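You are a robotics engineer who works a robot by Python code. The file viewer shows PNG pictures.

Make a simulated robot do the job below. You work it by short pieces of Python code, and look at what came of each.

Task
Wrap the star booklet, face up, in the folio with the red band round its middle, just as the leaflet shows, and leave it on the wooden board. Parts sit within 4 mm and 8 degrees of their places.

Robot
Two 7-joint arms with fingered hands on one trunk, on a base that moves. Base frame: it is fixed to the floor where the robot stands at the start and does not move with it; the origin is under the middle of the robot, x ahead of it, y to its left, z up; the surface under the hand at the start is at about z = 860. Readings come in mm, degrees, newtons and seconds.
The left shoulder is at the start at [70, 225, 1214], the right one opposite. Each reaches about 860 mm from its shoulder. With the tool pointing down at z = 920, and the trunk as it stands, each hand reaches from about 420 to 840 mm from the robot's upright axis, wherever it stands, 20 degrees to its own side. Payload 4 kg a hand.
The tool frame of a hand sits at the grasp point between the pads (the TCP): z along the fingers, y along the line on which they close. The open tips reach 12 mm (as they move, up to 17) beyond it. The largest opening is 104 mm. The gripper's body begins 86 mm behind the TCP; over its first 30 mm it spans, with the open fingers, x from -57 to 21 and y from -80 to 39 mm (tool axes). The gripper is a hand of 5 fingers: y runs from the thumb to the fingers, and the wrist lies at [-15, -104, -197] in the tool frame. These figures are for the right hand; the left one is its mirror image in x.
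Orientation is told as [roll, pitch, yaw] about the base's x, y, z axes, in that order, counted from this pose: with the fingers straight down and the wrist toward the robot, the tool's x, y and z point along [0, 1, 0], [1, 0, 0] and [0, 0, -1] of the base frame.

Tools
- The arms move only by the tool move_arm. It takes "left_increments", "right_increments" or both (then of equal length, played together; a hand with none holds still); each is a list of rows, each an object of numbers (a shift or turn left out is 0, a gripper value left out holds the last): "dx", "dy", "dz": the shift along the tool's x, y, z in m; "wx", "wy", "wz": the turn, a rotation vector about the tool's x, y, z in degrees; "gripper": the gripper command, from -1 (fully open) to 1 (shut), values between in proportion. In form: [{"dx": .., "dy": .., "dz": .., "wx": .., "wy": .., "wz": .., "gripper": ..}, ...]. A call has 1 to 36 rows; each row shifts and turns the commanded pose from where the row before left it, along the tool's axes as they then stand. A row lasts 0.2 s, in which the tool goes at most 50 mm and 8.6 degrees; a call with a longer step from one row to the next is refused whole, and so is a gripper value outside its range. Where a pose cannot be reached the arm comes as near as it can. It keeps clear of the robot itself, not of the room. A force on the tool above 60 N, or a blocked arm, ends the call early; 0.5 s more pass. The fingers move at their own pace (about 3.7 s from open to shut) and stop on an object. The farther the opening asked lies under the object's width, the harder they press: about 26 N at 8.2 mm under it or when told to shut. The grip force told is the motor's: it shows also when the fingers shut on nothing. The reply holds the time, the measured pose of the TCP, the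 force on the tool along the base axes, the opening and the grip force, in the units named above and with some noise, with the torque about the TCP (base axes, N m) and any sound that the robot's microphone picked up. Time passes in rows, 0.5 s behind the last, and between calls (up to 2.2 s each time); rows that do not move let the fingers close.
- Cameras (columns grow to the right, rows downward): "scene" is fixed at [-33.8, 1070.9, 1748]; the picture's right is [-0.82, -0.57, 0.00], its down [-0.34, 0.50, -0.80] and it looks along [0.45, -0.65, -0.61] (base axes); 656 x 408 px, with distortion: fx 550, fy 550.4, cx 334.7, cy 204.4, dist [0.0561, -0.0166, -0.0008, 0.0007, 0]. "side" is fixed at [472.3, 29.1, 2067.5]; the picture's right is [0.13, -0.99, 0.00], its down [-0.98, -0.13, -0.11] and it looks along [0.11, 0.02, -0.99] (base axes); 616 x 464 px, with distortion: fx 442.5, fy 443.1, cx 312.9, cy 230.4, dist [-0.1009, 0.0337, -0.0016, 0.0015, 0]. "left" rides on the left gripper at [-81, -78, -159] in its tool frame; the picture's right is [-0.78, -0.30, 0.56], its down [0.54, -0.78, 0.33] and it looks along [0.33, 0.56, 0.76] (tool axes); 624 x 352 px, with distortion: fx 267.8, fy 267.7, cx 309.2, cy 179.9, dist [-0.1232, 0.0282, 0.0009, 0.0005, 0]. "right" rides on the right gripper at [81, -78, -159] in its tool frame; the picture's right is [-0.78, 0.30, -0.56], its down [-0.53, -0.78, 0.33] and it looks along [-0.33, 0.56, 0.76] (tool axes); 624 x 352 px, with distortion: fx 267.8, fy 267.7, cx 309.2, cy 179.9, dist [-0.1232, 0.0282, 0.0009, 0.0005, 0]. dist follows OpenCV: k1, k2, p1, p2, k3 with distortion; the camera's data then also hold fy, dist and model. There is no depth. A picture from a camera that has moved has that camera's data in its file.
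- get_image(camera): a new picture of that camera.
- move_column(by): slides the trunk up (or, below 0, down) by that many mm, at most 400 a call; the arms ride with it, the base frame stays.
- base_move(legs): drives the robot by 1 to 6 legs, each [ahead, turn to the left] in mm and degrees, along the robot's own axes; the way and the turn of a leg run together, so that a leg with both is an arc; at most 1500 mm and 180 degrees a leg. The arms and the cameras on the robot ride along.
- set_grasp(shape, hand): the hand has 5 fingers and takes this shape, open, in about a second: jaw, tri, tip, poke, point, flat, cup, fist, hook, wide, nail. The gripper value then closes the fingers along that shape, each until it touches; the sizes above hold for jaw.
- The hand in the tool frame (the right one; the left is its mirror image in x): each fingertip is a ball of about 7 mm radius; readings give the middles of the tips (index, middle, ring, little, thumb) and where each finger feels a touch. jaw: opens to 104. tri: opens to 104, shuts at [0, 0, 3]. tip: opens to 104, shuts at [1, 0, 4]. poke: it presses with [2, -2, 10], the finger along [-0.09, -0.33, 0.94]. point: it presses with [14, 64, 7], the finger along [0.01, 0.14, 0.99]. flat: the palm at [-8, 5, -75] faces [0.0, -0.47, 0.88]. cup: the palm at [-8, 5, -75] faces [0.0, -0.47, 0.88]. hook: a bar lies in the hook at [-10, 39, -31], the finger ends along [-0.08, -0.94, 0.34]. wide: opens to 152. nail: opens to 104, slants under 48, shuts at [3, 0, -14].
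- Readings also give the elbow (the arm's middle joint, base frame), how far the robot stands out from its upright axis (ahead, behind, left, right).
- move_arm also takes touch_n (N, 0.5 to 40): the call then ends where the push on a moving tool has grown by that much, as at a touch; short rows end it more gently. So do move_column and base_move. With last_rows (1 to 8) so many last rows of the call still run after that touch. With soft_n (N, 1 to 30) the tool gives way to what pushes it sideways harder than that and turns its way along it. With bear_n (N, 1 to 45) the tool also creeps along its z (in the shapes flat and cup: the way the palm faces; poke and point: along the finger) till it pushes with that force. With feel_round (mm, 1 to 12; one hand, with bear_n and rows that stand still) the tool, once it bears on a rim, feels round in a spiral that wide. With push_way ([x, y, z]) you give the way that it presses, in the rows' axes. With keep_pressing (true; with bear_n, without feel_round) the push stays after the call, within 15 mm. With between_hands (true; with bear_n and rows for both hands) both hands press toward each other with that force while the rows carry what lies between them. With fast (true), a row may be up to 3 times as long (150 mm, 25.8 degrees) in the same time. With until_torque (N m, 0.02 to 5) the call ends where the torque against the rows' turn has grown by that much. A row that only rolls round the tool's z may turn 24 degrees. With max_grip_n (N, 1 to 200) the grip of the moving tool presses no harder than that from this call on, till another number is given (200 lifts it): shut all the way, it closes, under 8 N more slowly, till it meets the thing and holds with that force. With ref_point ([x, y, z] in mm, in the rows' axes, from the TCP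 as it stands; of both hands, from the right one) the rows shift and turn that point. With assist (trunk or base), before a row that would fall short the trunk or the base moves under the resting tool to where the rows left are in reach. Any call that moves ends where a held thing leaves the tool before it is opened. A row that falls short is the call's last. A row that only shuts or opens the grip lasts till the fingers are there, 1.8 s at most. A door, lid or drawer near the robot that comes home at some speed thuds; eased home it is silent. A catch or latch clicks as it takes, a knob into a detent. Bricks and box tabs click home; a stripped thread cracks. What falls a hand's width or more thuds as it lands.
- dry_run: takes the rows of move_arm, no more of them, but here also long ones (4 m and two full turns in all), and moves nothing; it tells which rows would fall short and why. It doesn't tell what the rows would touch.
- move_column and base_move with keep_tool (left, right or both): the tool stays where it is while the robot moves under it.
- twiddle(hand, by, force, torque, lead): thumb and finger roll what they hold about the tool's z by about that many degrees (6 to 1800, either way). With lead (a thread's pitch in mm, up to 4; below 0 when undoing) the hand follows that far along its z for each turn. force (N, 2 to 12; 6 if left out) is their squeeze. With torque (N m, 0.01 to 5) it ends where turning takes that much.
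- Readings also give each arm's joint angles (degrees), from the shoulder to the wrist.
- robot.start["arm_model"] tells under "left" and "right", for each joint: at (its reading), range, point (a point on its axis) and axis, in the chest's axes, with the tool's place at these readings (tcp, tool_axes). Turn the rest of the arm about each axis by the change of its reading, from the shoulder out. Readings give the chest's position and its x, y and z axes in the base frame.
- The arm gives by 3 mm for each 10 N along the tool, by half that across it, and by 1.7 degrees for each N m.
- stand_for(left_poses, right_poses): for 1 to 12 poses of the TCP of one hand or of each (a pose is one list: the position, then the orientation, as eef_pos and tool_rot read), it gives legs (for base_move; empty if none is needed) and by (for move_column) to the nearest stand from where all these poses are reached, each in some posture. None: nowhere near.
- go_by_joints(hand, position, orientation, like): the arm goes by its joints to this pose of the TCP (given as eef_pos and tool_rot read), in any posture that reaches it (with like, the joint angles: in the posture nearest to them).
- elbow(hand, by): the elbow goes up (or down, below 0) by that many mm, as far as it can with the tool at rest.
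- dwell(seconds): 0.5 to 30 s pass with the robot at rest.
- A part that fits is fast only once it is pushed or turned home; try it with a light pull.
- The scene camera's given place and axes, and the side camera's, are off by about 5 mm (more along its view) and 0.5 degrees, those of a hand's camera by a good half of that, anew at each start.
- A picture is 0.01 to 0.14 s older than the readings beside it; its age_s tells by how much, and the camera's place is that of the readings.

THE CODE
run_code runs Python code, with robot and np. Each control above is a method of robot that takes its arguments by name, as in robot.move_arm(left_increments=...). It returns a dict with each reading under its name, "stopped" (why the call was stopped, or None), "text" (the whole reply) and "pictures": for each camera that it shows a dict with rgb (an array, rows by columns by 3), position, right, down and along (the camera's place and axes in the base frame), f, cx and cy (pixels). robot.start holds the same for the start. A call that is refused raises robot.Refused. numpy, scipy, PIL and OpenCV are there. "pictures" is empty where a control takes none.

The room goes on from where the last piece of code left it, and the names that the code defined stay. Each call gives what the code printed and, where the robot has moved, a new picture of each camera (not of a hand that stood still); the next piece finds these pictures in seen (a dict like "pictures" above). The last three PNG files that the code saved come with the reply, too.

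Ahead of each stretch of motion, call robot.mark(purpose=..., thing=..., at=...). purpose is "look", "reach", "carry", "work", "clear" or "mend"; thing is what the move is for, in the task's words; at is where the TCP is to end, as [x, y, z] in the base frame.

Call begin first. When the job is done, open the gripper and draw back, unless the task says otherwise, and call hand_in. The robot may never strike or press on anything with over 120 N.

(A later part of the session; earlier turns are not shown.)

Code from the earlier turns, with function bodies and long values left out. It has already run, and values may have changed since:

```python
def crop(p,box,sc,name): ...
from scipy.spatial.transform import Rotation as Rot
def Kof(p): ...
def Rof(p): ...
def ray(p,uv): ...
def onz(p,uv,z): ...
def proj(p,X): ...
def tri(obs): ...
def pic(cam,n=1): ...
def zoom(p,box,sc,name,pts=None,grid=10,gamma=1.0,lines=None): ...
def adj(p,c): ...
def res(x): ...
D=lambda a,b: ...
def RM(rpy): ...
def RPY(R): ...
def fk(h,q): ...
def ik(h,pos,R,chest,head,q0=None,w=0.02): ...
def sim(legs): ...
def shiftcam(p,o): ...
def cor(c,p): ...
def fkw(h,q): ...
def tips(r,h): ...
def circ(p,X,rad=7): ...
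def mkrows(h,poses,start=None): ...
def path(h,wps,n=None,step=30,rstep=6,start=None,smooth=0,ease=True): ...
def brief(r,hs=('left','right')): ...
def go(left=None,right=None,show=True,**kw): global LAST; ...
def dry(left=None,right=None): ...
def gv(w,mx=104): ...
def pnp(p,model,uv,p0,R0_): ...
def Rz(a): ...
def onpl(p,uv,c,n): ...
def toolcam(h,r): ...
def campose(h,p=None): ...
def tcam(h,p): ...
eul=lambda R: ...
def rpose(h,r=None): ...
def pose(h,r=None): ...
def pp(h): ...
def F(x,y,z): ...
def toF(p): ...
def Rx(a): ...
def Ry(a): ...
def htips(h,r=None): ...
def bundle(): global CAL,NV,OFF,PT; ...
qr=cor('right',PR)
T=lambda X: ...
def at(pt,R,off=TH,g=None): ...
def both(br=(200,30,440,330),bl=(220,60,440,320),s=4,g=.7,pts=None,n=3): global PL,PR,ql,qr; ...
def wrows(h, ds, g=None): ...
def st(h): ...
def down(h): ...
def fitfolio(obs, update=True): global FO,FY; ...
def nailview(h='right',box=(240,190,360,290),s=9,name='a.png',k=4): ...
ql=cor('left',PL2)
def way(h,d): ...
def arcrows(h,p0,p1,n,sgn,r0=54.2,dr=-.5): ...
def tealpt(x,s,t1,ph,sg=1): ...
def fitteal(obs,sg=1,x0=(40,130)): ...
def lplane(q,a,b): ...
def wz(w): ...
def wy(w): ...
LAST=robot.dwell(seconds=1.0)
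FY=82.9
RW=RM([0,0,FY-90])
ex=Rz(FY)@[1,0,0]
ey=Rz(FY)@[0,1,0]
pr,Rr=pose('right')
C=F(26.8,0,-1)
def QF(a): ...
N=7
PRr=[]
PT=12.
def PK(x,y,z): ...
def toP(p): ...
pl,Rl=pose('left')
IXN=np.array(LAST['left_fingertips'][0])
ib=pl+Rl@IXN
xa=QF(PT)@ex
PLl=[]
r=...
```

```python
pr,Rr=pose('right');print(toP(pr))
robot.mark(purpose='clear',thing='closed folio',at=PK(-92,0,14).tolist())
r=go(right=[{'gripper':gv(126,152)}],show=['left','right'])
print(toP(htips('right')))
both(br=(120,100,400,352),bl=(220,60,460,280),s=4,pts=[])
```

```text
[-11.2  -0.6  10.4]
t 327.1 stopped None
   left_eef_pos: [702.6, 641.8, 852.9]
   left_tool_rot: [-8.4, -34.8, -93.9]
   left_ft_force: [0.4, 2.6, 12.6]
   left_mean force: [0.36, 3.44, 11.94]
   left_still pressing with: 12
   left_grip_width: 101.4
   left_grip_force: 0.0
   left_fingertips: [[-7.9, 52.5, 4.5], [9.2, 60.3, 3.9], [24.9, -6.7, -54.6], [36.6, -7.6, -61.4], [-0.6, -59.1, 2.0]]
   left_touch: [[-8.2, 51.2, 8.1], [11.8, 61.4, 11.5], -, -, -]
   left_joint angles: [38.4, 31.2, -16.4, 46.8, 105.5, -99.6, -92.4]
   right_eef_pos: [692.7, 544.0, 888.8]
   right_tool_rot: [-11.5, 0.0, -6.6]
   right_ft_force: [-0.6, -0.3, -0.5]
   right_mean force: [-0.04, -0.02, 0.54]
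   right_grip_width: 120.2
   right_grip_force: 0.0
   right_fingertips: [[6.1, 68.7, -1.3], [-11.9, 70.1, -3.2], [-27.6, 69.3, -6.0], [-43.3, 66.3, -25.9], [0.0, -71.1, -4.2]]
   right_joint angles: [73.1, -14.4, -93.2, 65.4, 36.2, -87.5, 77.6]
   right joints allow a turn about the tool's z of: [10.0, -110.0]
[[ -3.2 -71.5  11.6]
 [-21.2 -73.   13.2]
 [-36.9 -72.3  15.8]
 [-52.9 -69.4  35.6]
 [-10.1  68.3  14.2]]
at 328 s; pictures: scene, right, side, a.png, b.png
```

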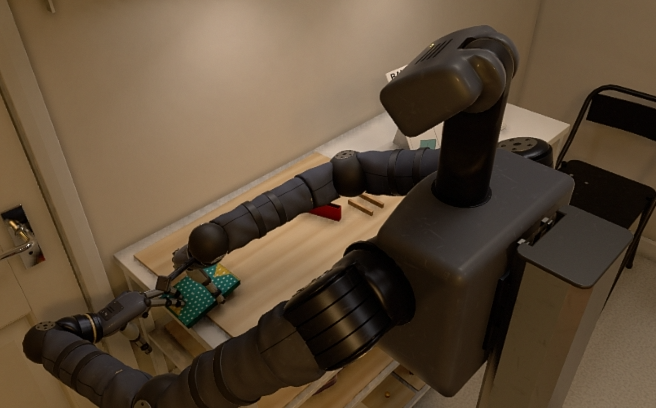

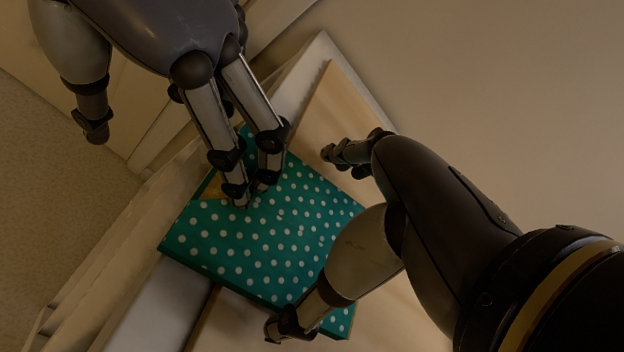

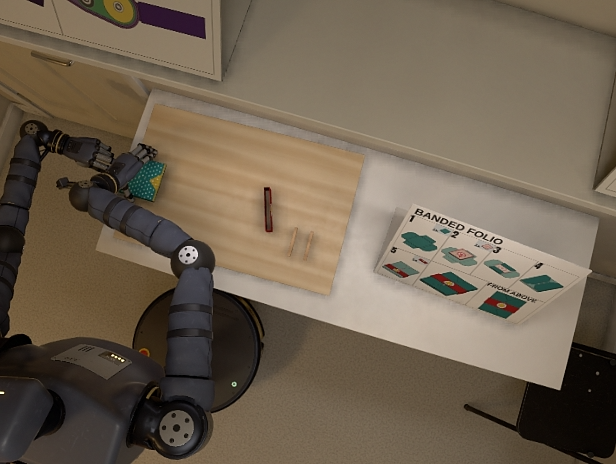

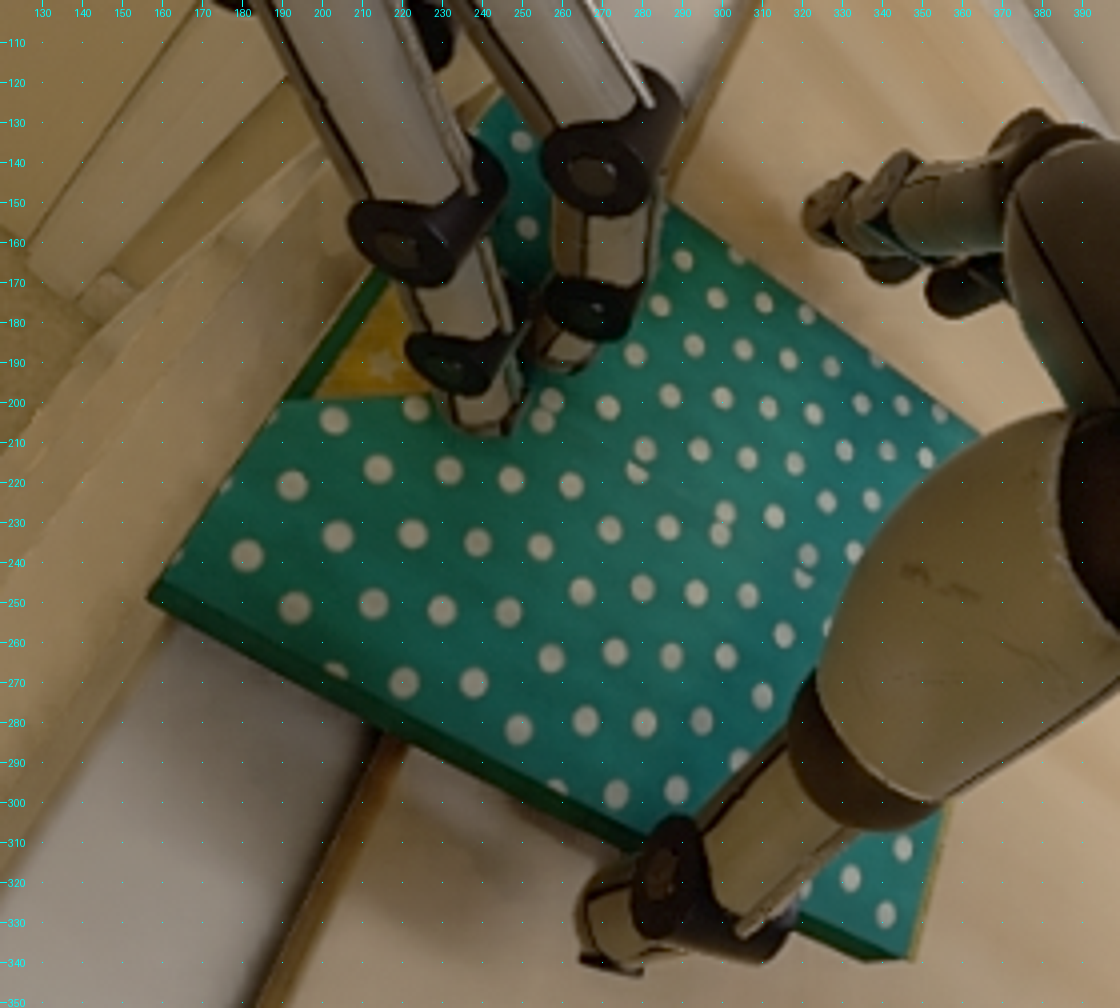

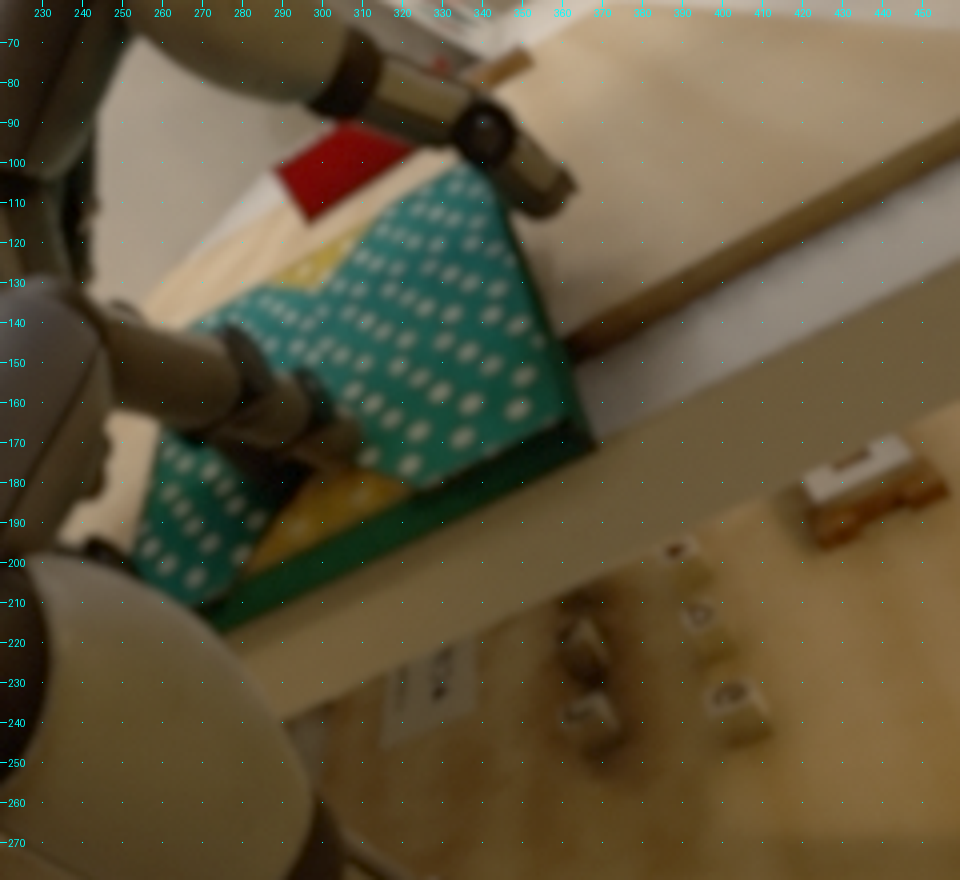

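```python
RT=QF(PT)@RW
w=[(PK(-28,4,23),RT),(PK(-93,66,24),RT),(PK(-96,70,5),RT)]
P=path('right',w,step=15,smooth=.6);print(len(P))
IXW=np.array([6.1,68.7,-2.])
for p in P: print(toP(p[0]+p[1]@IXW))
robot.mark(purpose='reach',thing='right end of the folio',at=P[-1][0].tolist())
r=go(right=P,show=['left','right'])
print(toP(htips('right')))
both(br=(160,20,400,250),bl=(220,60,400,240),s=5,pts=[])
PS=pic('side',3);qs=cor('side',PS);zoom(qs,(100,135,200,225),10,'c.png',gamma=.7)
```

```text
9
[-11.2 -68.5  17.7]
[-20.8 -64.2  23.3]
[-32.4 -54.7  25.2]
[-45.9 -41.8  25.4]
[-60.2 -28.2  25.6]
[-73.7 -15.3  25.8]
[-84.2  -5.2  24.6]
[-88.4  -0.7  16.7]
[-89.9   1.3   7. ]
t 332.6 stopped None
   left_eef_pos: [702.7, 641.7, 853.2]
   left_tool_rot: [-8.4, -34.8, -93.9]
   left_ft_force: [0.9, 1.8, 12.4]
   left_still pressing with: 12
   left_grip_width: 101.5
   left_grip_force: 0.0
   left_fingertips: [[-7.5, 52.4, 4.2], [8.1, 59.8, 3.6], [24.9, -6.7, -54.6], [36.6, -7.6, -61.4], [-0.6, -59.1, 2.0]]
   left_touch: [[-7.7, 50.7, 8.4], [11.2, 61.3, 10.7], -, -, -]
   left_joint angles: [38.4, 31.1, -16.5, 46.5, 105.4, -99.6, -92.7]
   right_eef_pos: [610.9, 467.5, 901.2]
   right_tool_rot: [-11.7, 0.3, -6.6]
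   right_ft_force: [-0.8, -0.3, 0.2]
   right_grip_width: 120.2
   right_grip_force: 0.0
   right_fingertips: [[6.1, 68.7, -1.3], [-11.9, 70.1, -3.2], [-27.6, 69.3, -6.0], [-43.3, 66.3, -25.9], [0.0, -71.1, -4.2]]
   right_joint angles: [72.6, 2.4, -93.8, 97.9, 35.6, -100.0, 87.1]
   right joints allow a turn about the tool's z of: [70.0, -170.0]
[[ -89.3    0.8    5.6]
 [-107.3   -0.7    7.4]
 [-123.1   -0.    10.1]
 [-138.9    2.8   29.9]
 [ -96.5  140.6    8.9]]
at 334 s; pictures: scene, right, side, a.png, b.png, c.png
```

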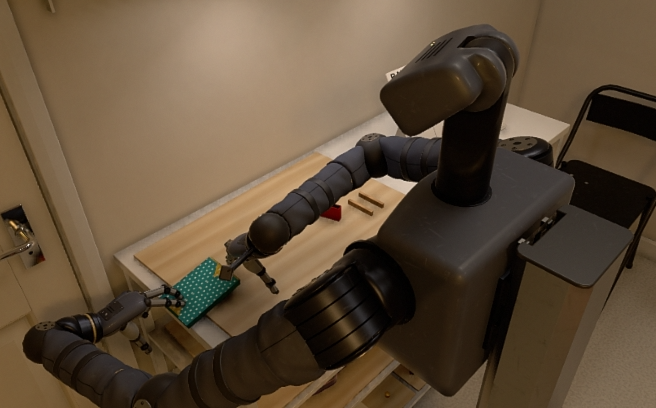

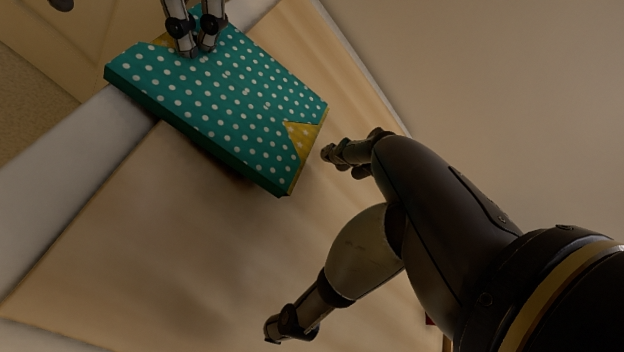

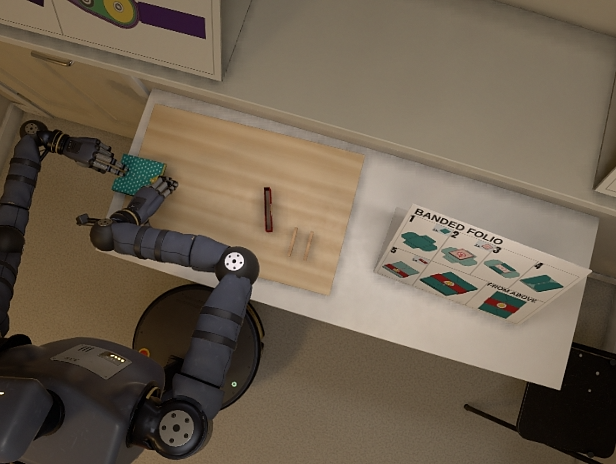

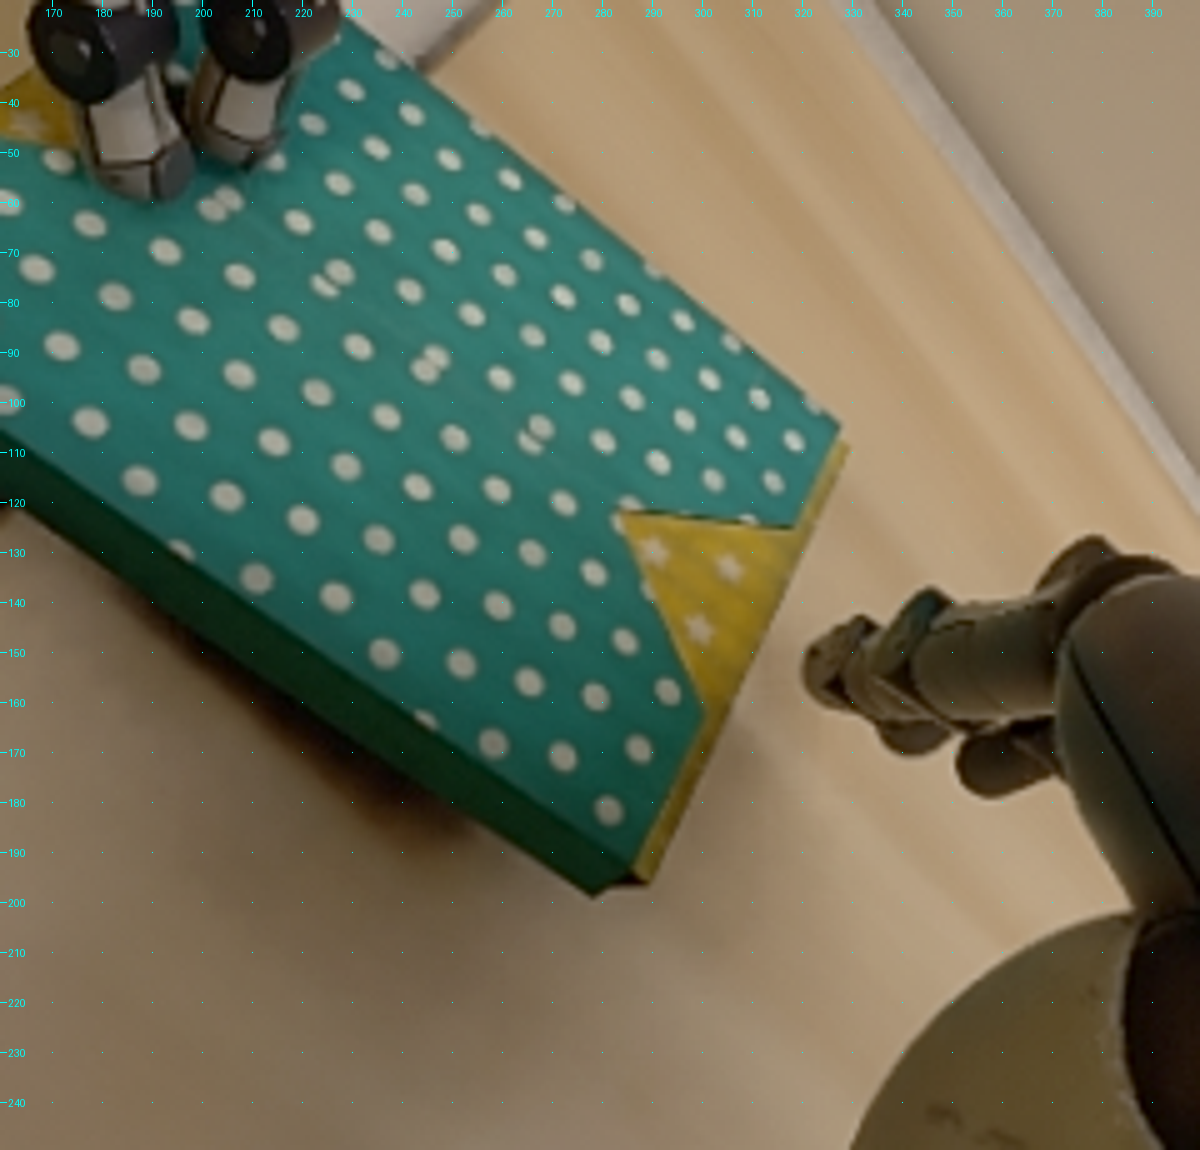

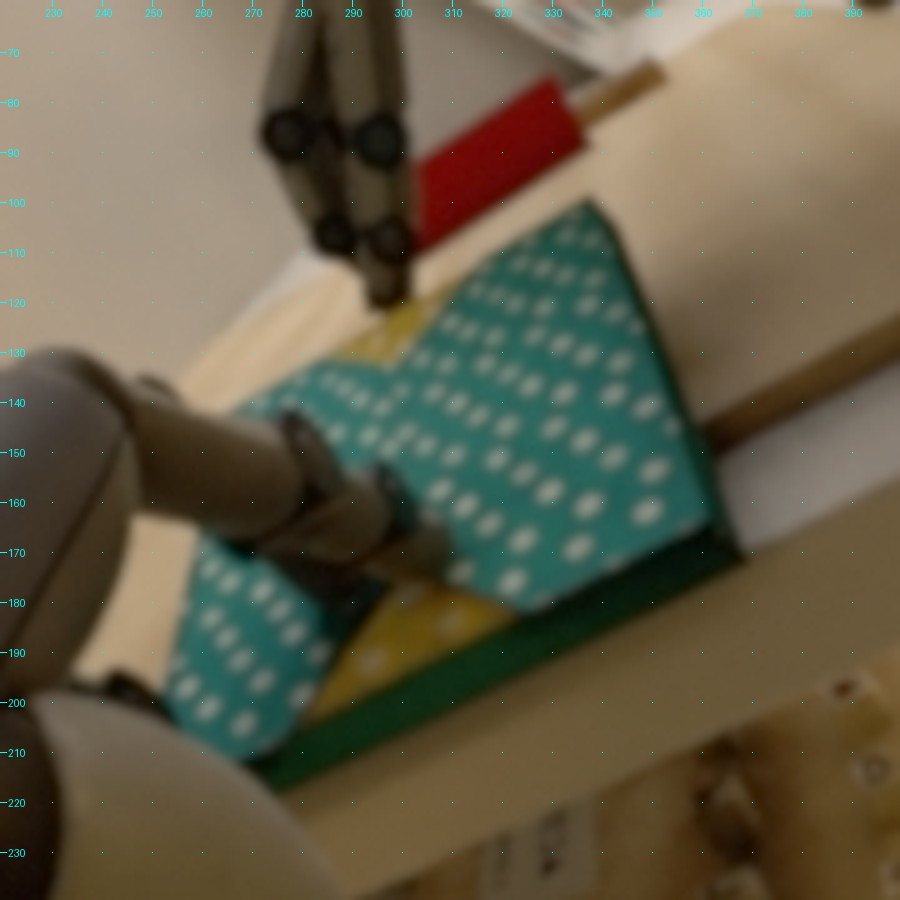

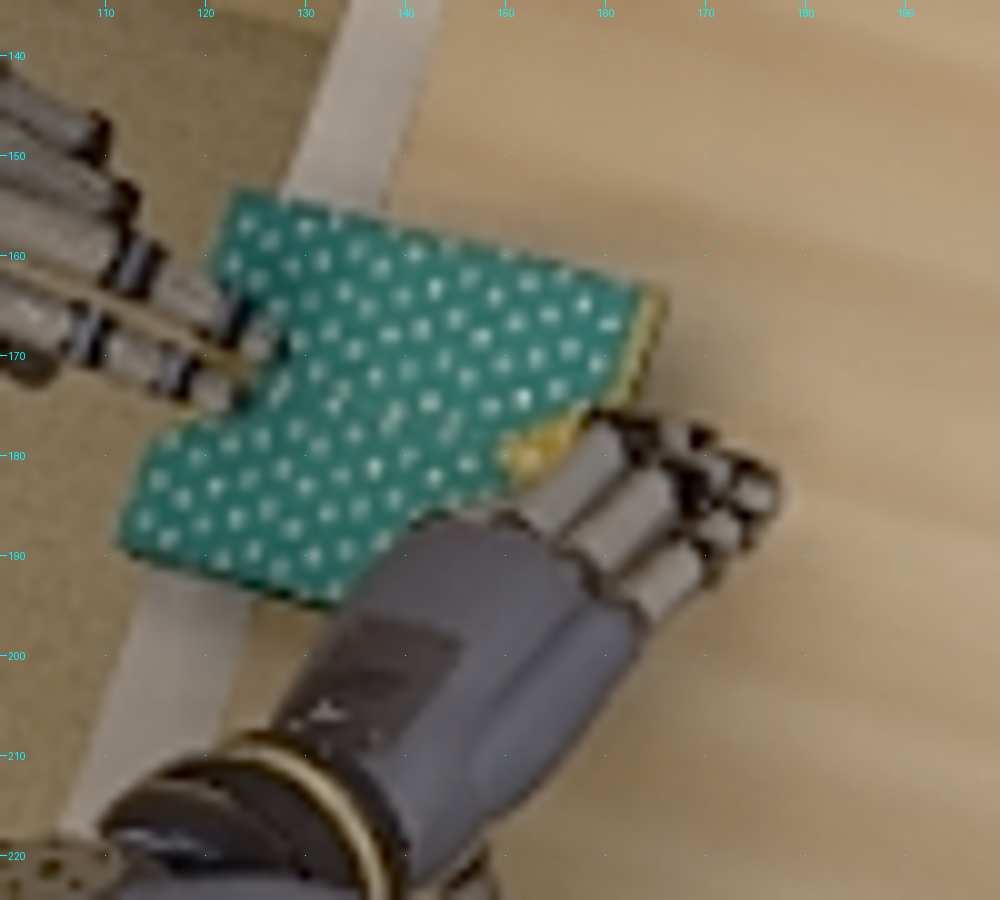

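```python
qr_a=qr;ql_a=ql
PM={'bNL':(70,55,-.7),'oNL':(70,53.5,10.6),'bNR':(-70,55,-.7),'oNR':(-70,53.5,10.6),'oFR':(-70,-53.5,10.6),'f4':(-70,-23,10),'n4':(-70,23,10),'oFL':(70,-53.5,10.6)}
zn=QF(PT)@[0,0,1.]
for nm,uv in [('bNL',(104.5,80)),('oNL',(105,66.5)),('bNR',(278,199)),('oNR',(286,193)),('oFR',(327.5,104.5)),('f4',(318.5,125)),('n4',(300.5,163))]:
    print(nm,toP(onpl(qr,uv,PK(*PM[nm]),zn)))
print('ycrease',toP(onpl(qr,(289.5,196.3),PK(0,0,8),zn)),toP(onpl(qr,(329,109),PK(0,0,8),zn)))
pr,Rr=pose('right')
P=[(pr+xa*d+zn*1.2,Rr) for d in (4,8,11,13,15,17,18.5)]
robot.mark(purpose='work',thing='right end of the folio',at=P[-1][0].tolist())
r=go(right=mkrows('right',P,start=(pr,Rr))+[{'dx':0.}]*2,touch_n=5.5,show=['left','right'])
print(toP(htips('right')[0]))
both(br=(160,20,400,250),bl=(220,60,400,240),s=5,pts=[])
```

```text
bNL [71.  55.8 -0.7]
oNL [71.4 54.3 10.6]
bNR [-67.8  59.3  -0.7]
oNR [-67.8  58.   10.6]
oFR [-69.9 -47.8  10.6]
f4 [-70.1 -18.5  10. ]
n4 [-68.9  27.8  10. ]
ycrease [-72.1  57.1   8. ] [-74.  -47.3   8. ]
t 339.0 stopped None
   left_eef_pos: [702.6, 641.8, 853.0]
   left_tool_rot: [-8.4, -34.8, -93.9]
   left_ft_force: [-0.2, 3.0, 11.0]
   left_mean force: [0.9, 2.47, 12.13]
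   left_still pressing with: 12
   left_grip_width: 101.9
   left_grip_force: 0.1
   left_fingertips: [[-8.5, 53.0, 4.3], [8.1, 59.8, 3.6], [24.9, -6.7, -54.6], [36.6, -7.6, -61.4], [-0.6, -59.1, 2.0]]
   left_touch: [[-8.2, 51.8, 8.3], [12.0, 60.6, 11.2], -, -, -]
   left_joint angles: [38.4, 31.1, -16.5, 46.5, 105.4, -99.6, -92.7]
   right_eef_pos: [613.3, 485.1, 897.7]
   right_tool_rot: [-12.2, -0.2, -6.5]
   right_ft_force: [0.7, 0.6, 1.1]
   right_mean force: [0.49, 0.39, 0.98]
   right_grip_width: 125.4
   right_grip_force: 0.1
   right_fingertips: [[6.1, 69.9, -4.3], [-11.9, 70.1, -3.2], [-27.6, 69.3, -6.0], [-43.3, 66.3, -25.9], [0.0, -71.1, -4.2]]
   right_touch: [[5.8, 69.7, 1.5], -, -, -, -]
   right_joint angles: [72.8, -1.1, -94.8, 94.5, 35.6, -99.8, 87.7]
   right joints allow a turn about the tool's z of: [50.0, -160.0]
[-70.7  -1.2  10.1]
at 339 s; pictures: scene, right, side, a.png, b.png
```

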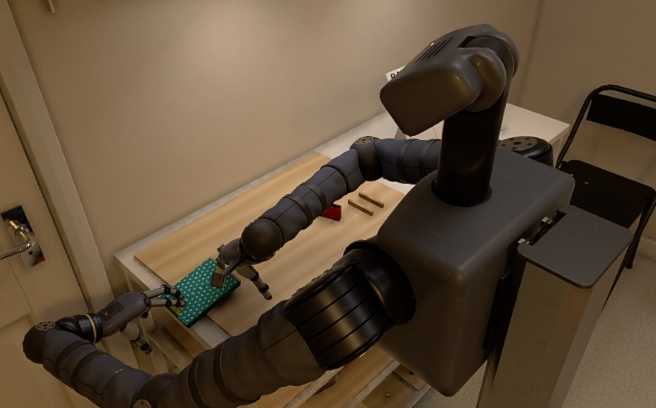

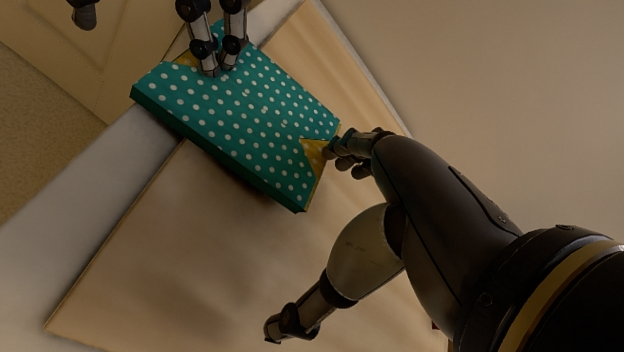

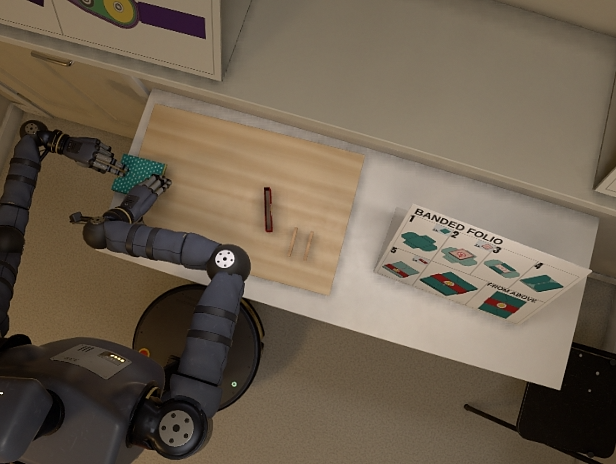

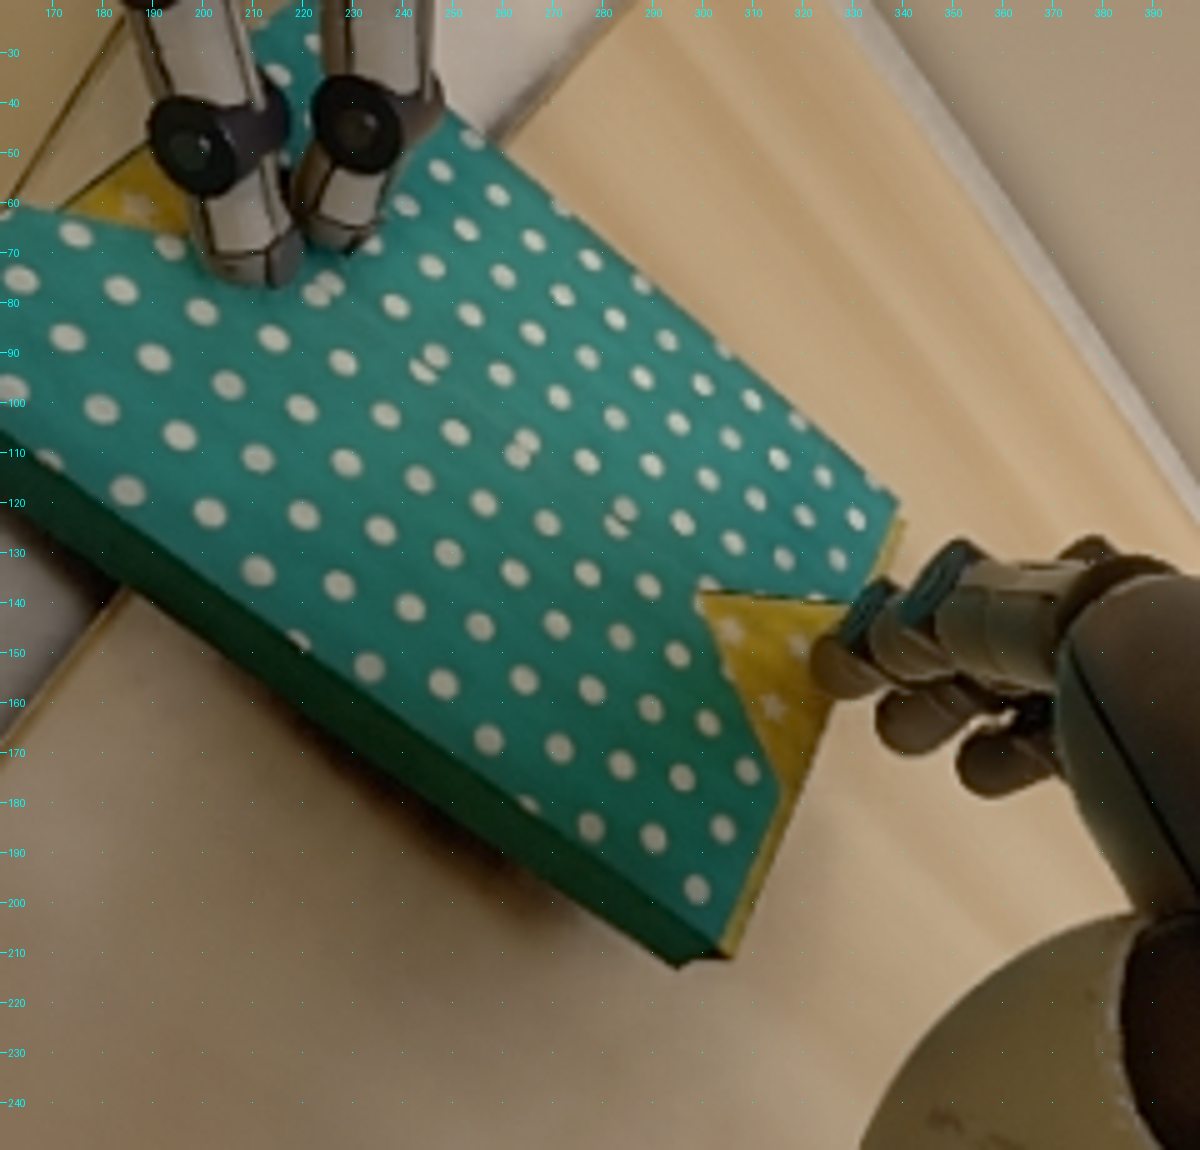

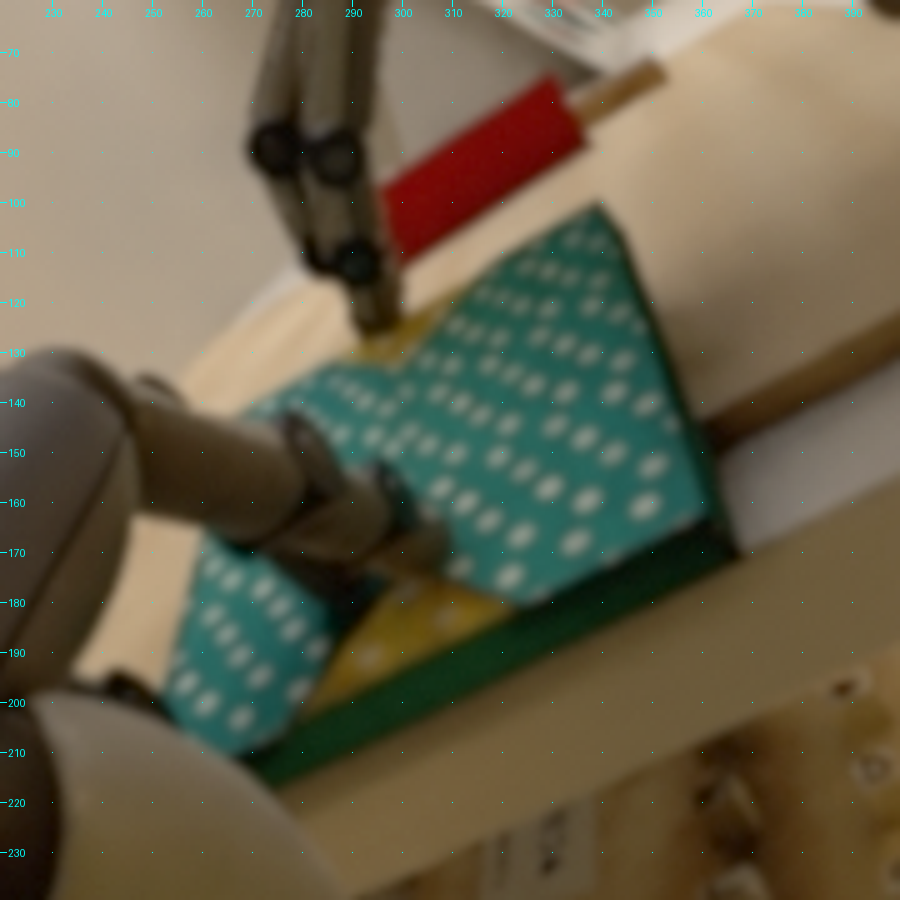

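```python
pr,Rr=pose('right')
P=[(pr+xa*dx+zn*dz,Rr) for dx,dz in ((-7,0),(-13,-2),(-13,-6.5))]
robot.mark(purpose='mend',thing='right end of the folio',at=(pr-zn*6.5).tolist())
r=go(right=mkrows('right',P,start=(pr,Rr)),show=False)
rows=[]
for d in (3,2.5,2,1.5,1.5,1.5,1.5):
    t=Rr.T@xa*d/1000;rows.append(dict(dx=float(t[0]),dy=float(t[1]),dz=float(t[2])))
r=go(right=rows+[{'dx':0.}]*2,touch_n=5.5,show=['left','right'])
print(toP(htips('right')[0]))
both(br=(160,20,400,250),bl=(220,60,400,240),s=5,pts=[])
```

```text
t 342.2 stopped stopped in row 8 (right hand): the force on the tool changed by as much as was asked; the commanded pose now lies on the row's line, as far along as the tool got
   left_eef_pos: [702.6, 641.9, 853.3]
   left_tool_rot: [-8.4, -34.8, -93.9]
   left_ft_force: [0.1, 2.9, 11.3]
   left_still pressing with: 12
   left_grip_width: 101.1
   left_grip_force: 0.1
   left_fingertips: [[-7.5, 52.0, 4.5], [9.7, 57.9, 4.0], [24.9, -6.7, -54.6], [36.6, -7.6, -61.4], [-0.6, -59.1, 2.0]]
   left_touch: [[-8.2, 50.0, 8.9], [13.5, 61.3, 10.6], -, -, -]
   left_joint angles: [38.4, 31.2, -16.4, 46.4, 105.4, -99.6, -92.8]
   right_eef_pos: [613.1, 478.0, 892.7]
   right_tool_rot: [-12.1, -0.6, -8.0]
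   right_ft_force: [-0.7, -5.3, 1.2]
   right_grip_width: 126.5
   right_grip_force: 0.0
   right_fingertips: [[5.7, 69.7, -3.5], [-11.9, 70.1, -3.2], [-27.6, 69.3, -6.0], [-43.3, 66.3, -25.9], [0.0, -71.1, -4.2]]
   right_touch: [[11.7, 68.9, -6.4], -, -, -, -]
   right_joint angles: [71.8, -0.4, -94.9, 94.7, 34.5, -100.4, 88.7]
   right joints allow a turn about the tool's z of: [60.0, -170.0]
   stopped in row 8 (right hand): the force on the tool changed by as much as was asked; the commanded pose now lies on the row's line, as far along as the tool got
[-78.9  -2.3   2. ]
at 342 s; pictures: scene, right, side, a.png, b.png
```

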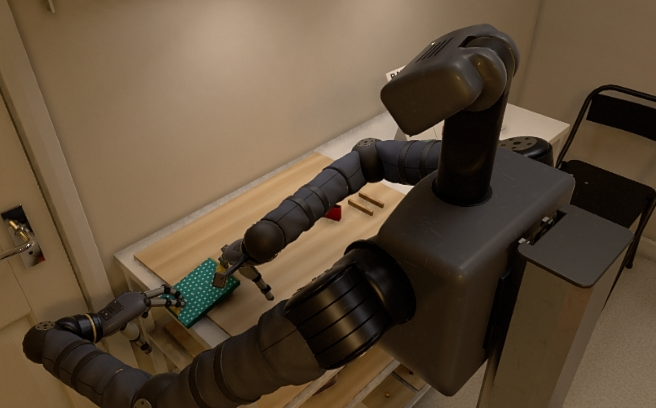

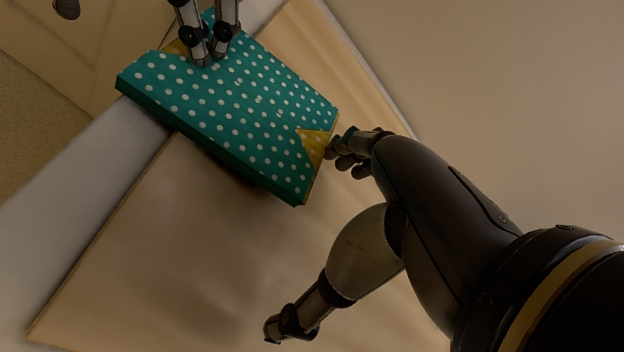

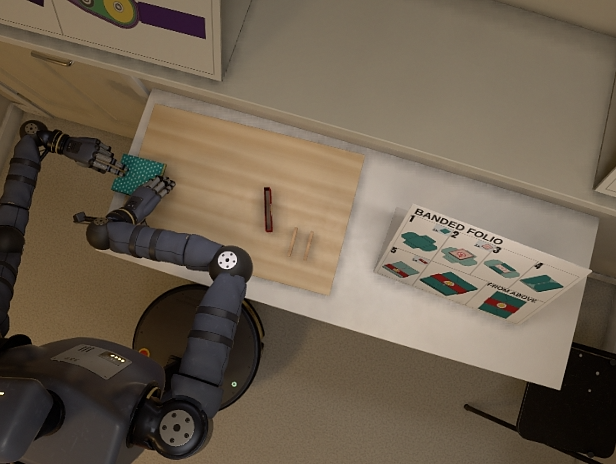

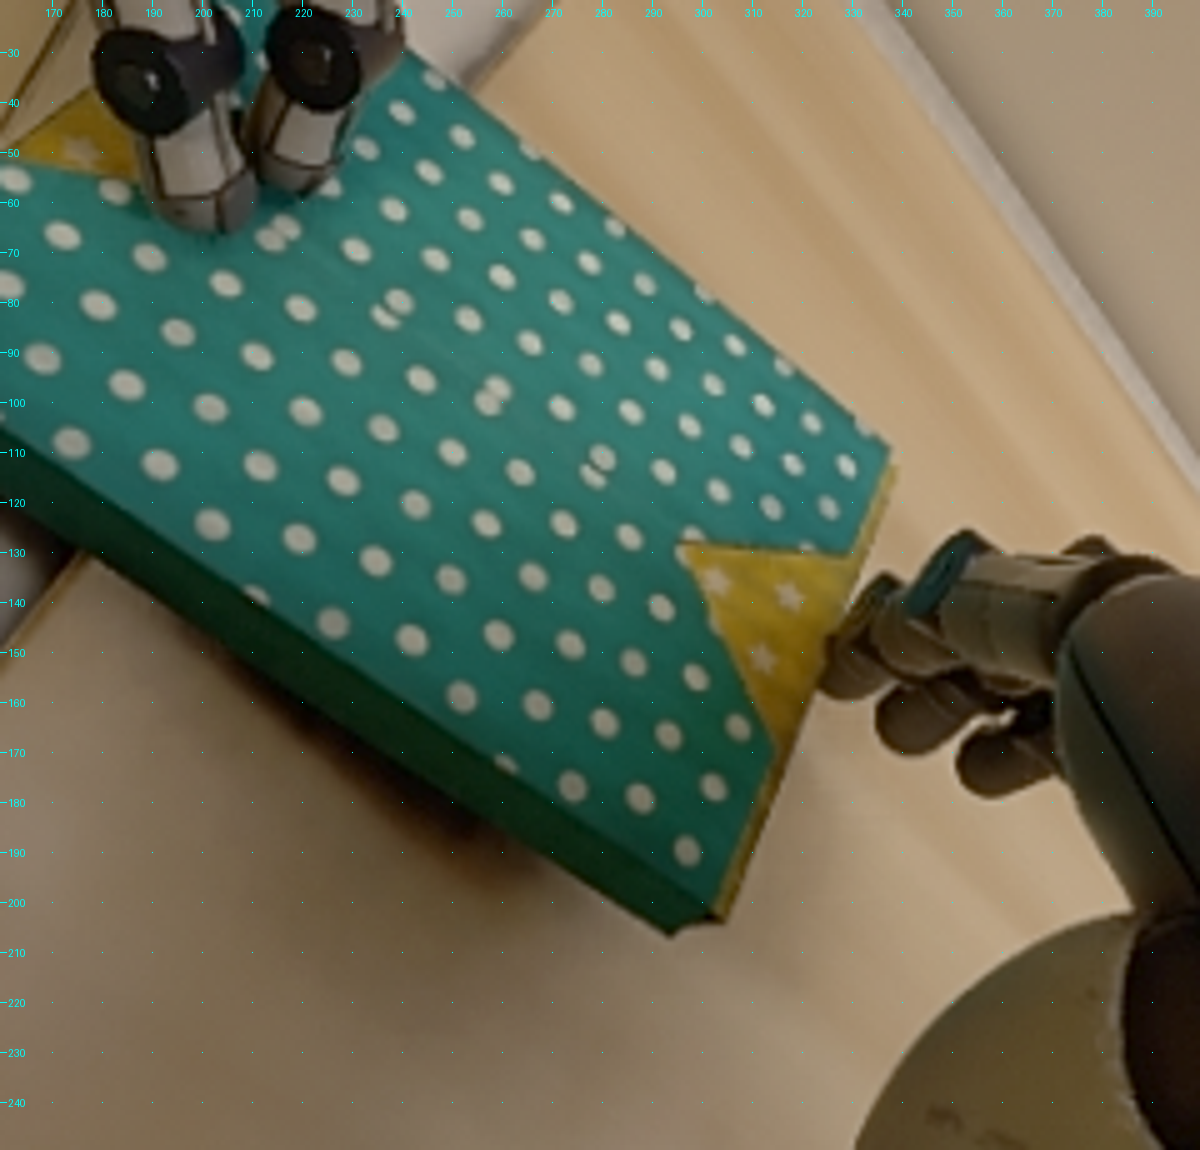

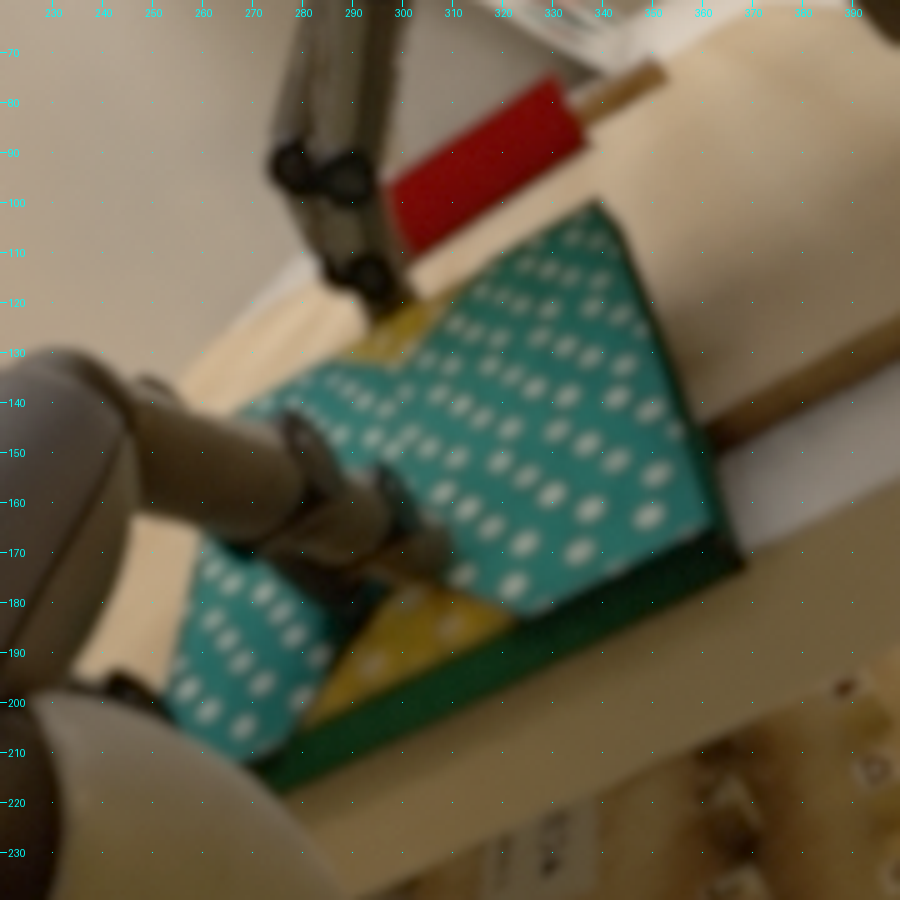

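```python
BO=np.array([645.2,177.7,869.]);BY=100.45
def B(x,y,z): return BO+Rz(BY)@np.array([x,y,z],float)
def toB(p): return (np.array(p)-BO)@Rz(BY)
RB=RM([0,0,BY-90]);IXW=np.array([6,69.7,-3.5])
pr,Rr=pose('right')
w=[(pr-25*ex+[0,0,8],Rr),at(B(60,0,60),RB,IXW),at(B(-21,0,58),RB,IXW),at(B(-23,0,30),RB,IXW)]
P=path('right',w[:3],step=32,smooth=.5)
P+=[at(B(-23,0,46),RB,IXW),at(B(-23,0,35),RB,IXW),at(B(-22,0,30),RB,IXW)]
for p in P: print(toB(p[0]+p[1]@IXW))
dry(right=P)
robot.mark(purpose='reach',thing='red band',at=P[-1][0].tolist())
r=go(right=P,show=['left','right'])
print(toB(htips('right')))
both(br=(200,40,440,300),bl=(220,60,400,240),s=4.5,pts=[B(x,y,z) for x in(-7.65,7.65) for y in (-58.15,58.15) for z in (0,41.5)])
```

```text
[265.6 -85.7  30.8]
[244.6 -77.8  34.9]
[219.5 -67.6  38.1]
[189.3 -55.1  42. ]
[155.2 -40.9  46.5]
[119.7 -25.8  51.4]
[ 85.6 -11.2  56.3]
[54.2 -0.8 59.5]
[24.5  0.  59.1]
[ 0.1 -0.  58.5]
[-21.  -0.  58.]
[-23.   0.  46.]
[-23.   0.  35.]
[-22.  -0.  30.]
every row is in reach
right fingertips at the last pose, as now bent (base frame): [[653.0, 159.0, 902.0], [656.0, 142.0, 901.0], [659.0, 126.0, 904.0], [658.0, 110.0, 924.0], [515.0, 125.0, 902.0]]
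t 345.5 stopped None
   left_eef_pos: [702.5, 641.9, 852.9]
   left_tool_rot: [-8.4, -34.8, -93.9]
   left_ft_force: [0.2, 3.4, 12.4]
   left_still pressing with: 12
   left_grip_width: 101.6
   left_grip_force: 0.0
   left_fingertips: [[-8.1, 52.8, 5.1], [9.1, 59.6, 3.4], [24.9, -6.7, -54.6], [36.6, -7.6, -61.4], [-0.6, -59.1, 2.0]]
   left_touch: [[-7.7, 51.2, 9.0], [12.0, 61.6, 10.6], -, -, -]
   left_joint angles: [38.4, 31.1, -16.5, 46.4, 105.4, -99.6, -92.8]
   right_eef_pos: [586.0, 139.3, 897.2]
   right_tool_rot: [-0.4, 0.2, 11.1]
   right_ft_force: [0.0, -0.9, -0.2]
   right_grip_width: 124.6
   right_grip_force: 0.1
   right_fingertips: [[7.2, 70.1, -3.1], [-11.9, 70.1, -3.2], [-27.6, 69.3, -6.0], [-43.3, 66.3, -25.9], [0.0, -71.1, -4.2]]
   right_joint angles: [73.9, 68.7, -93.8, 117.1, 51.0, -46.1, 42.6]
   right joints allow a turn about the tool's z of: [130.0, -200.0]
[[-19.9  -4.4  31.2]
 [-39.   -4.6  31.4]
 [-54.7  -4.   34.3]
 [-70.3  -1.3  54.3]
 [-28.8 136.7  32.9]]
at 346 s; pictures: scene, right, side, a.png, b.png
```

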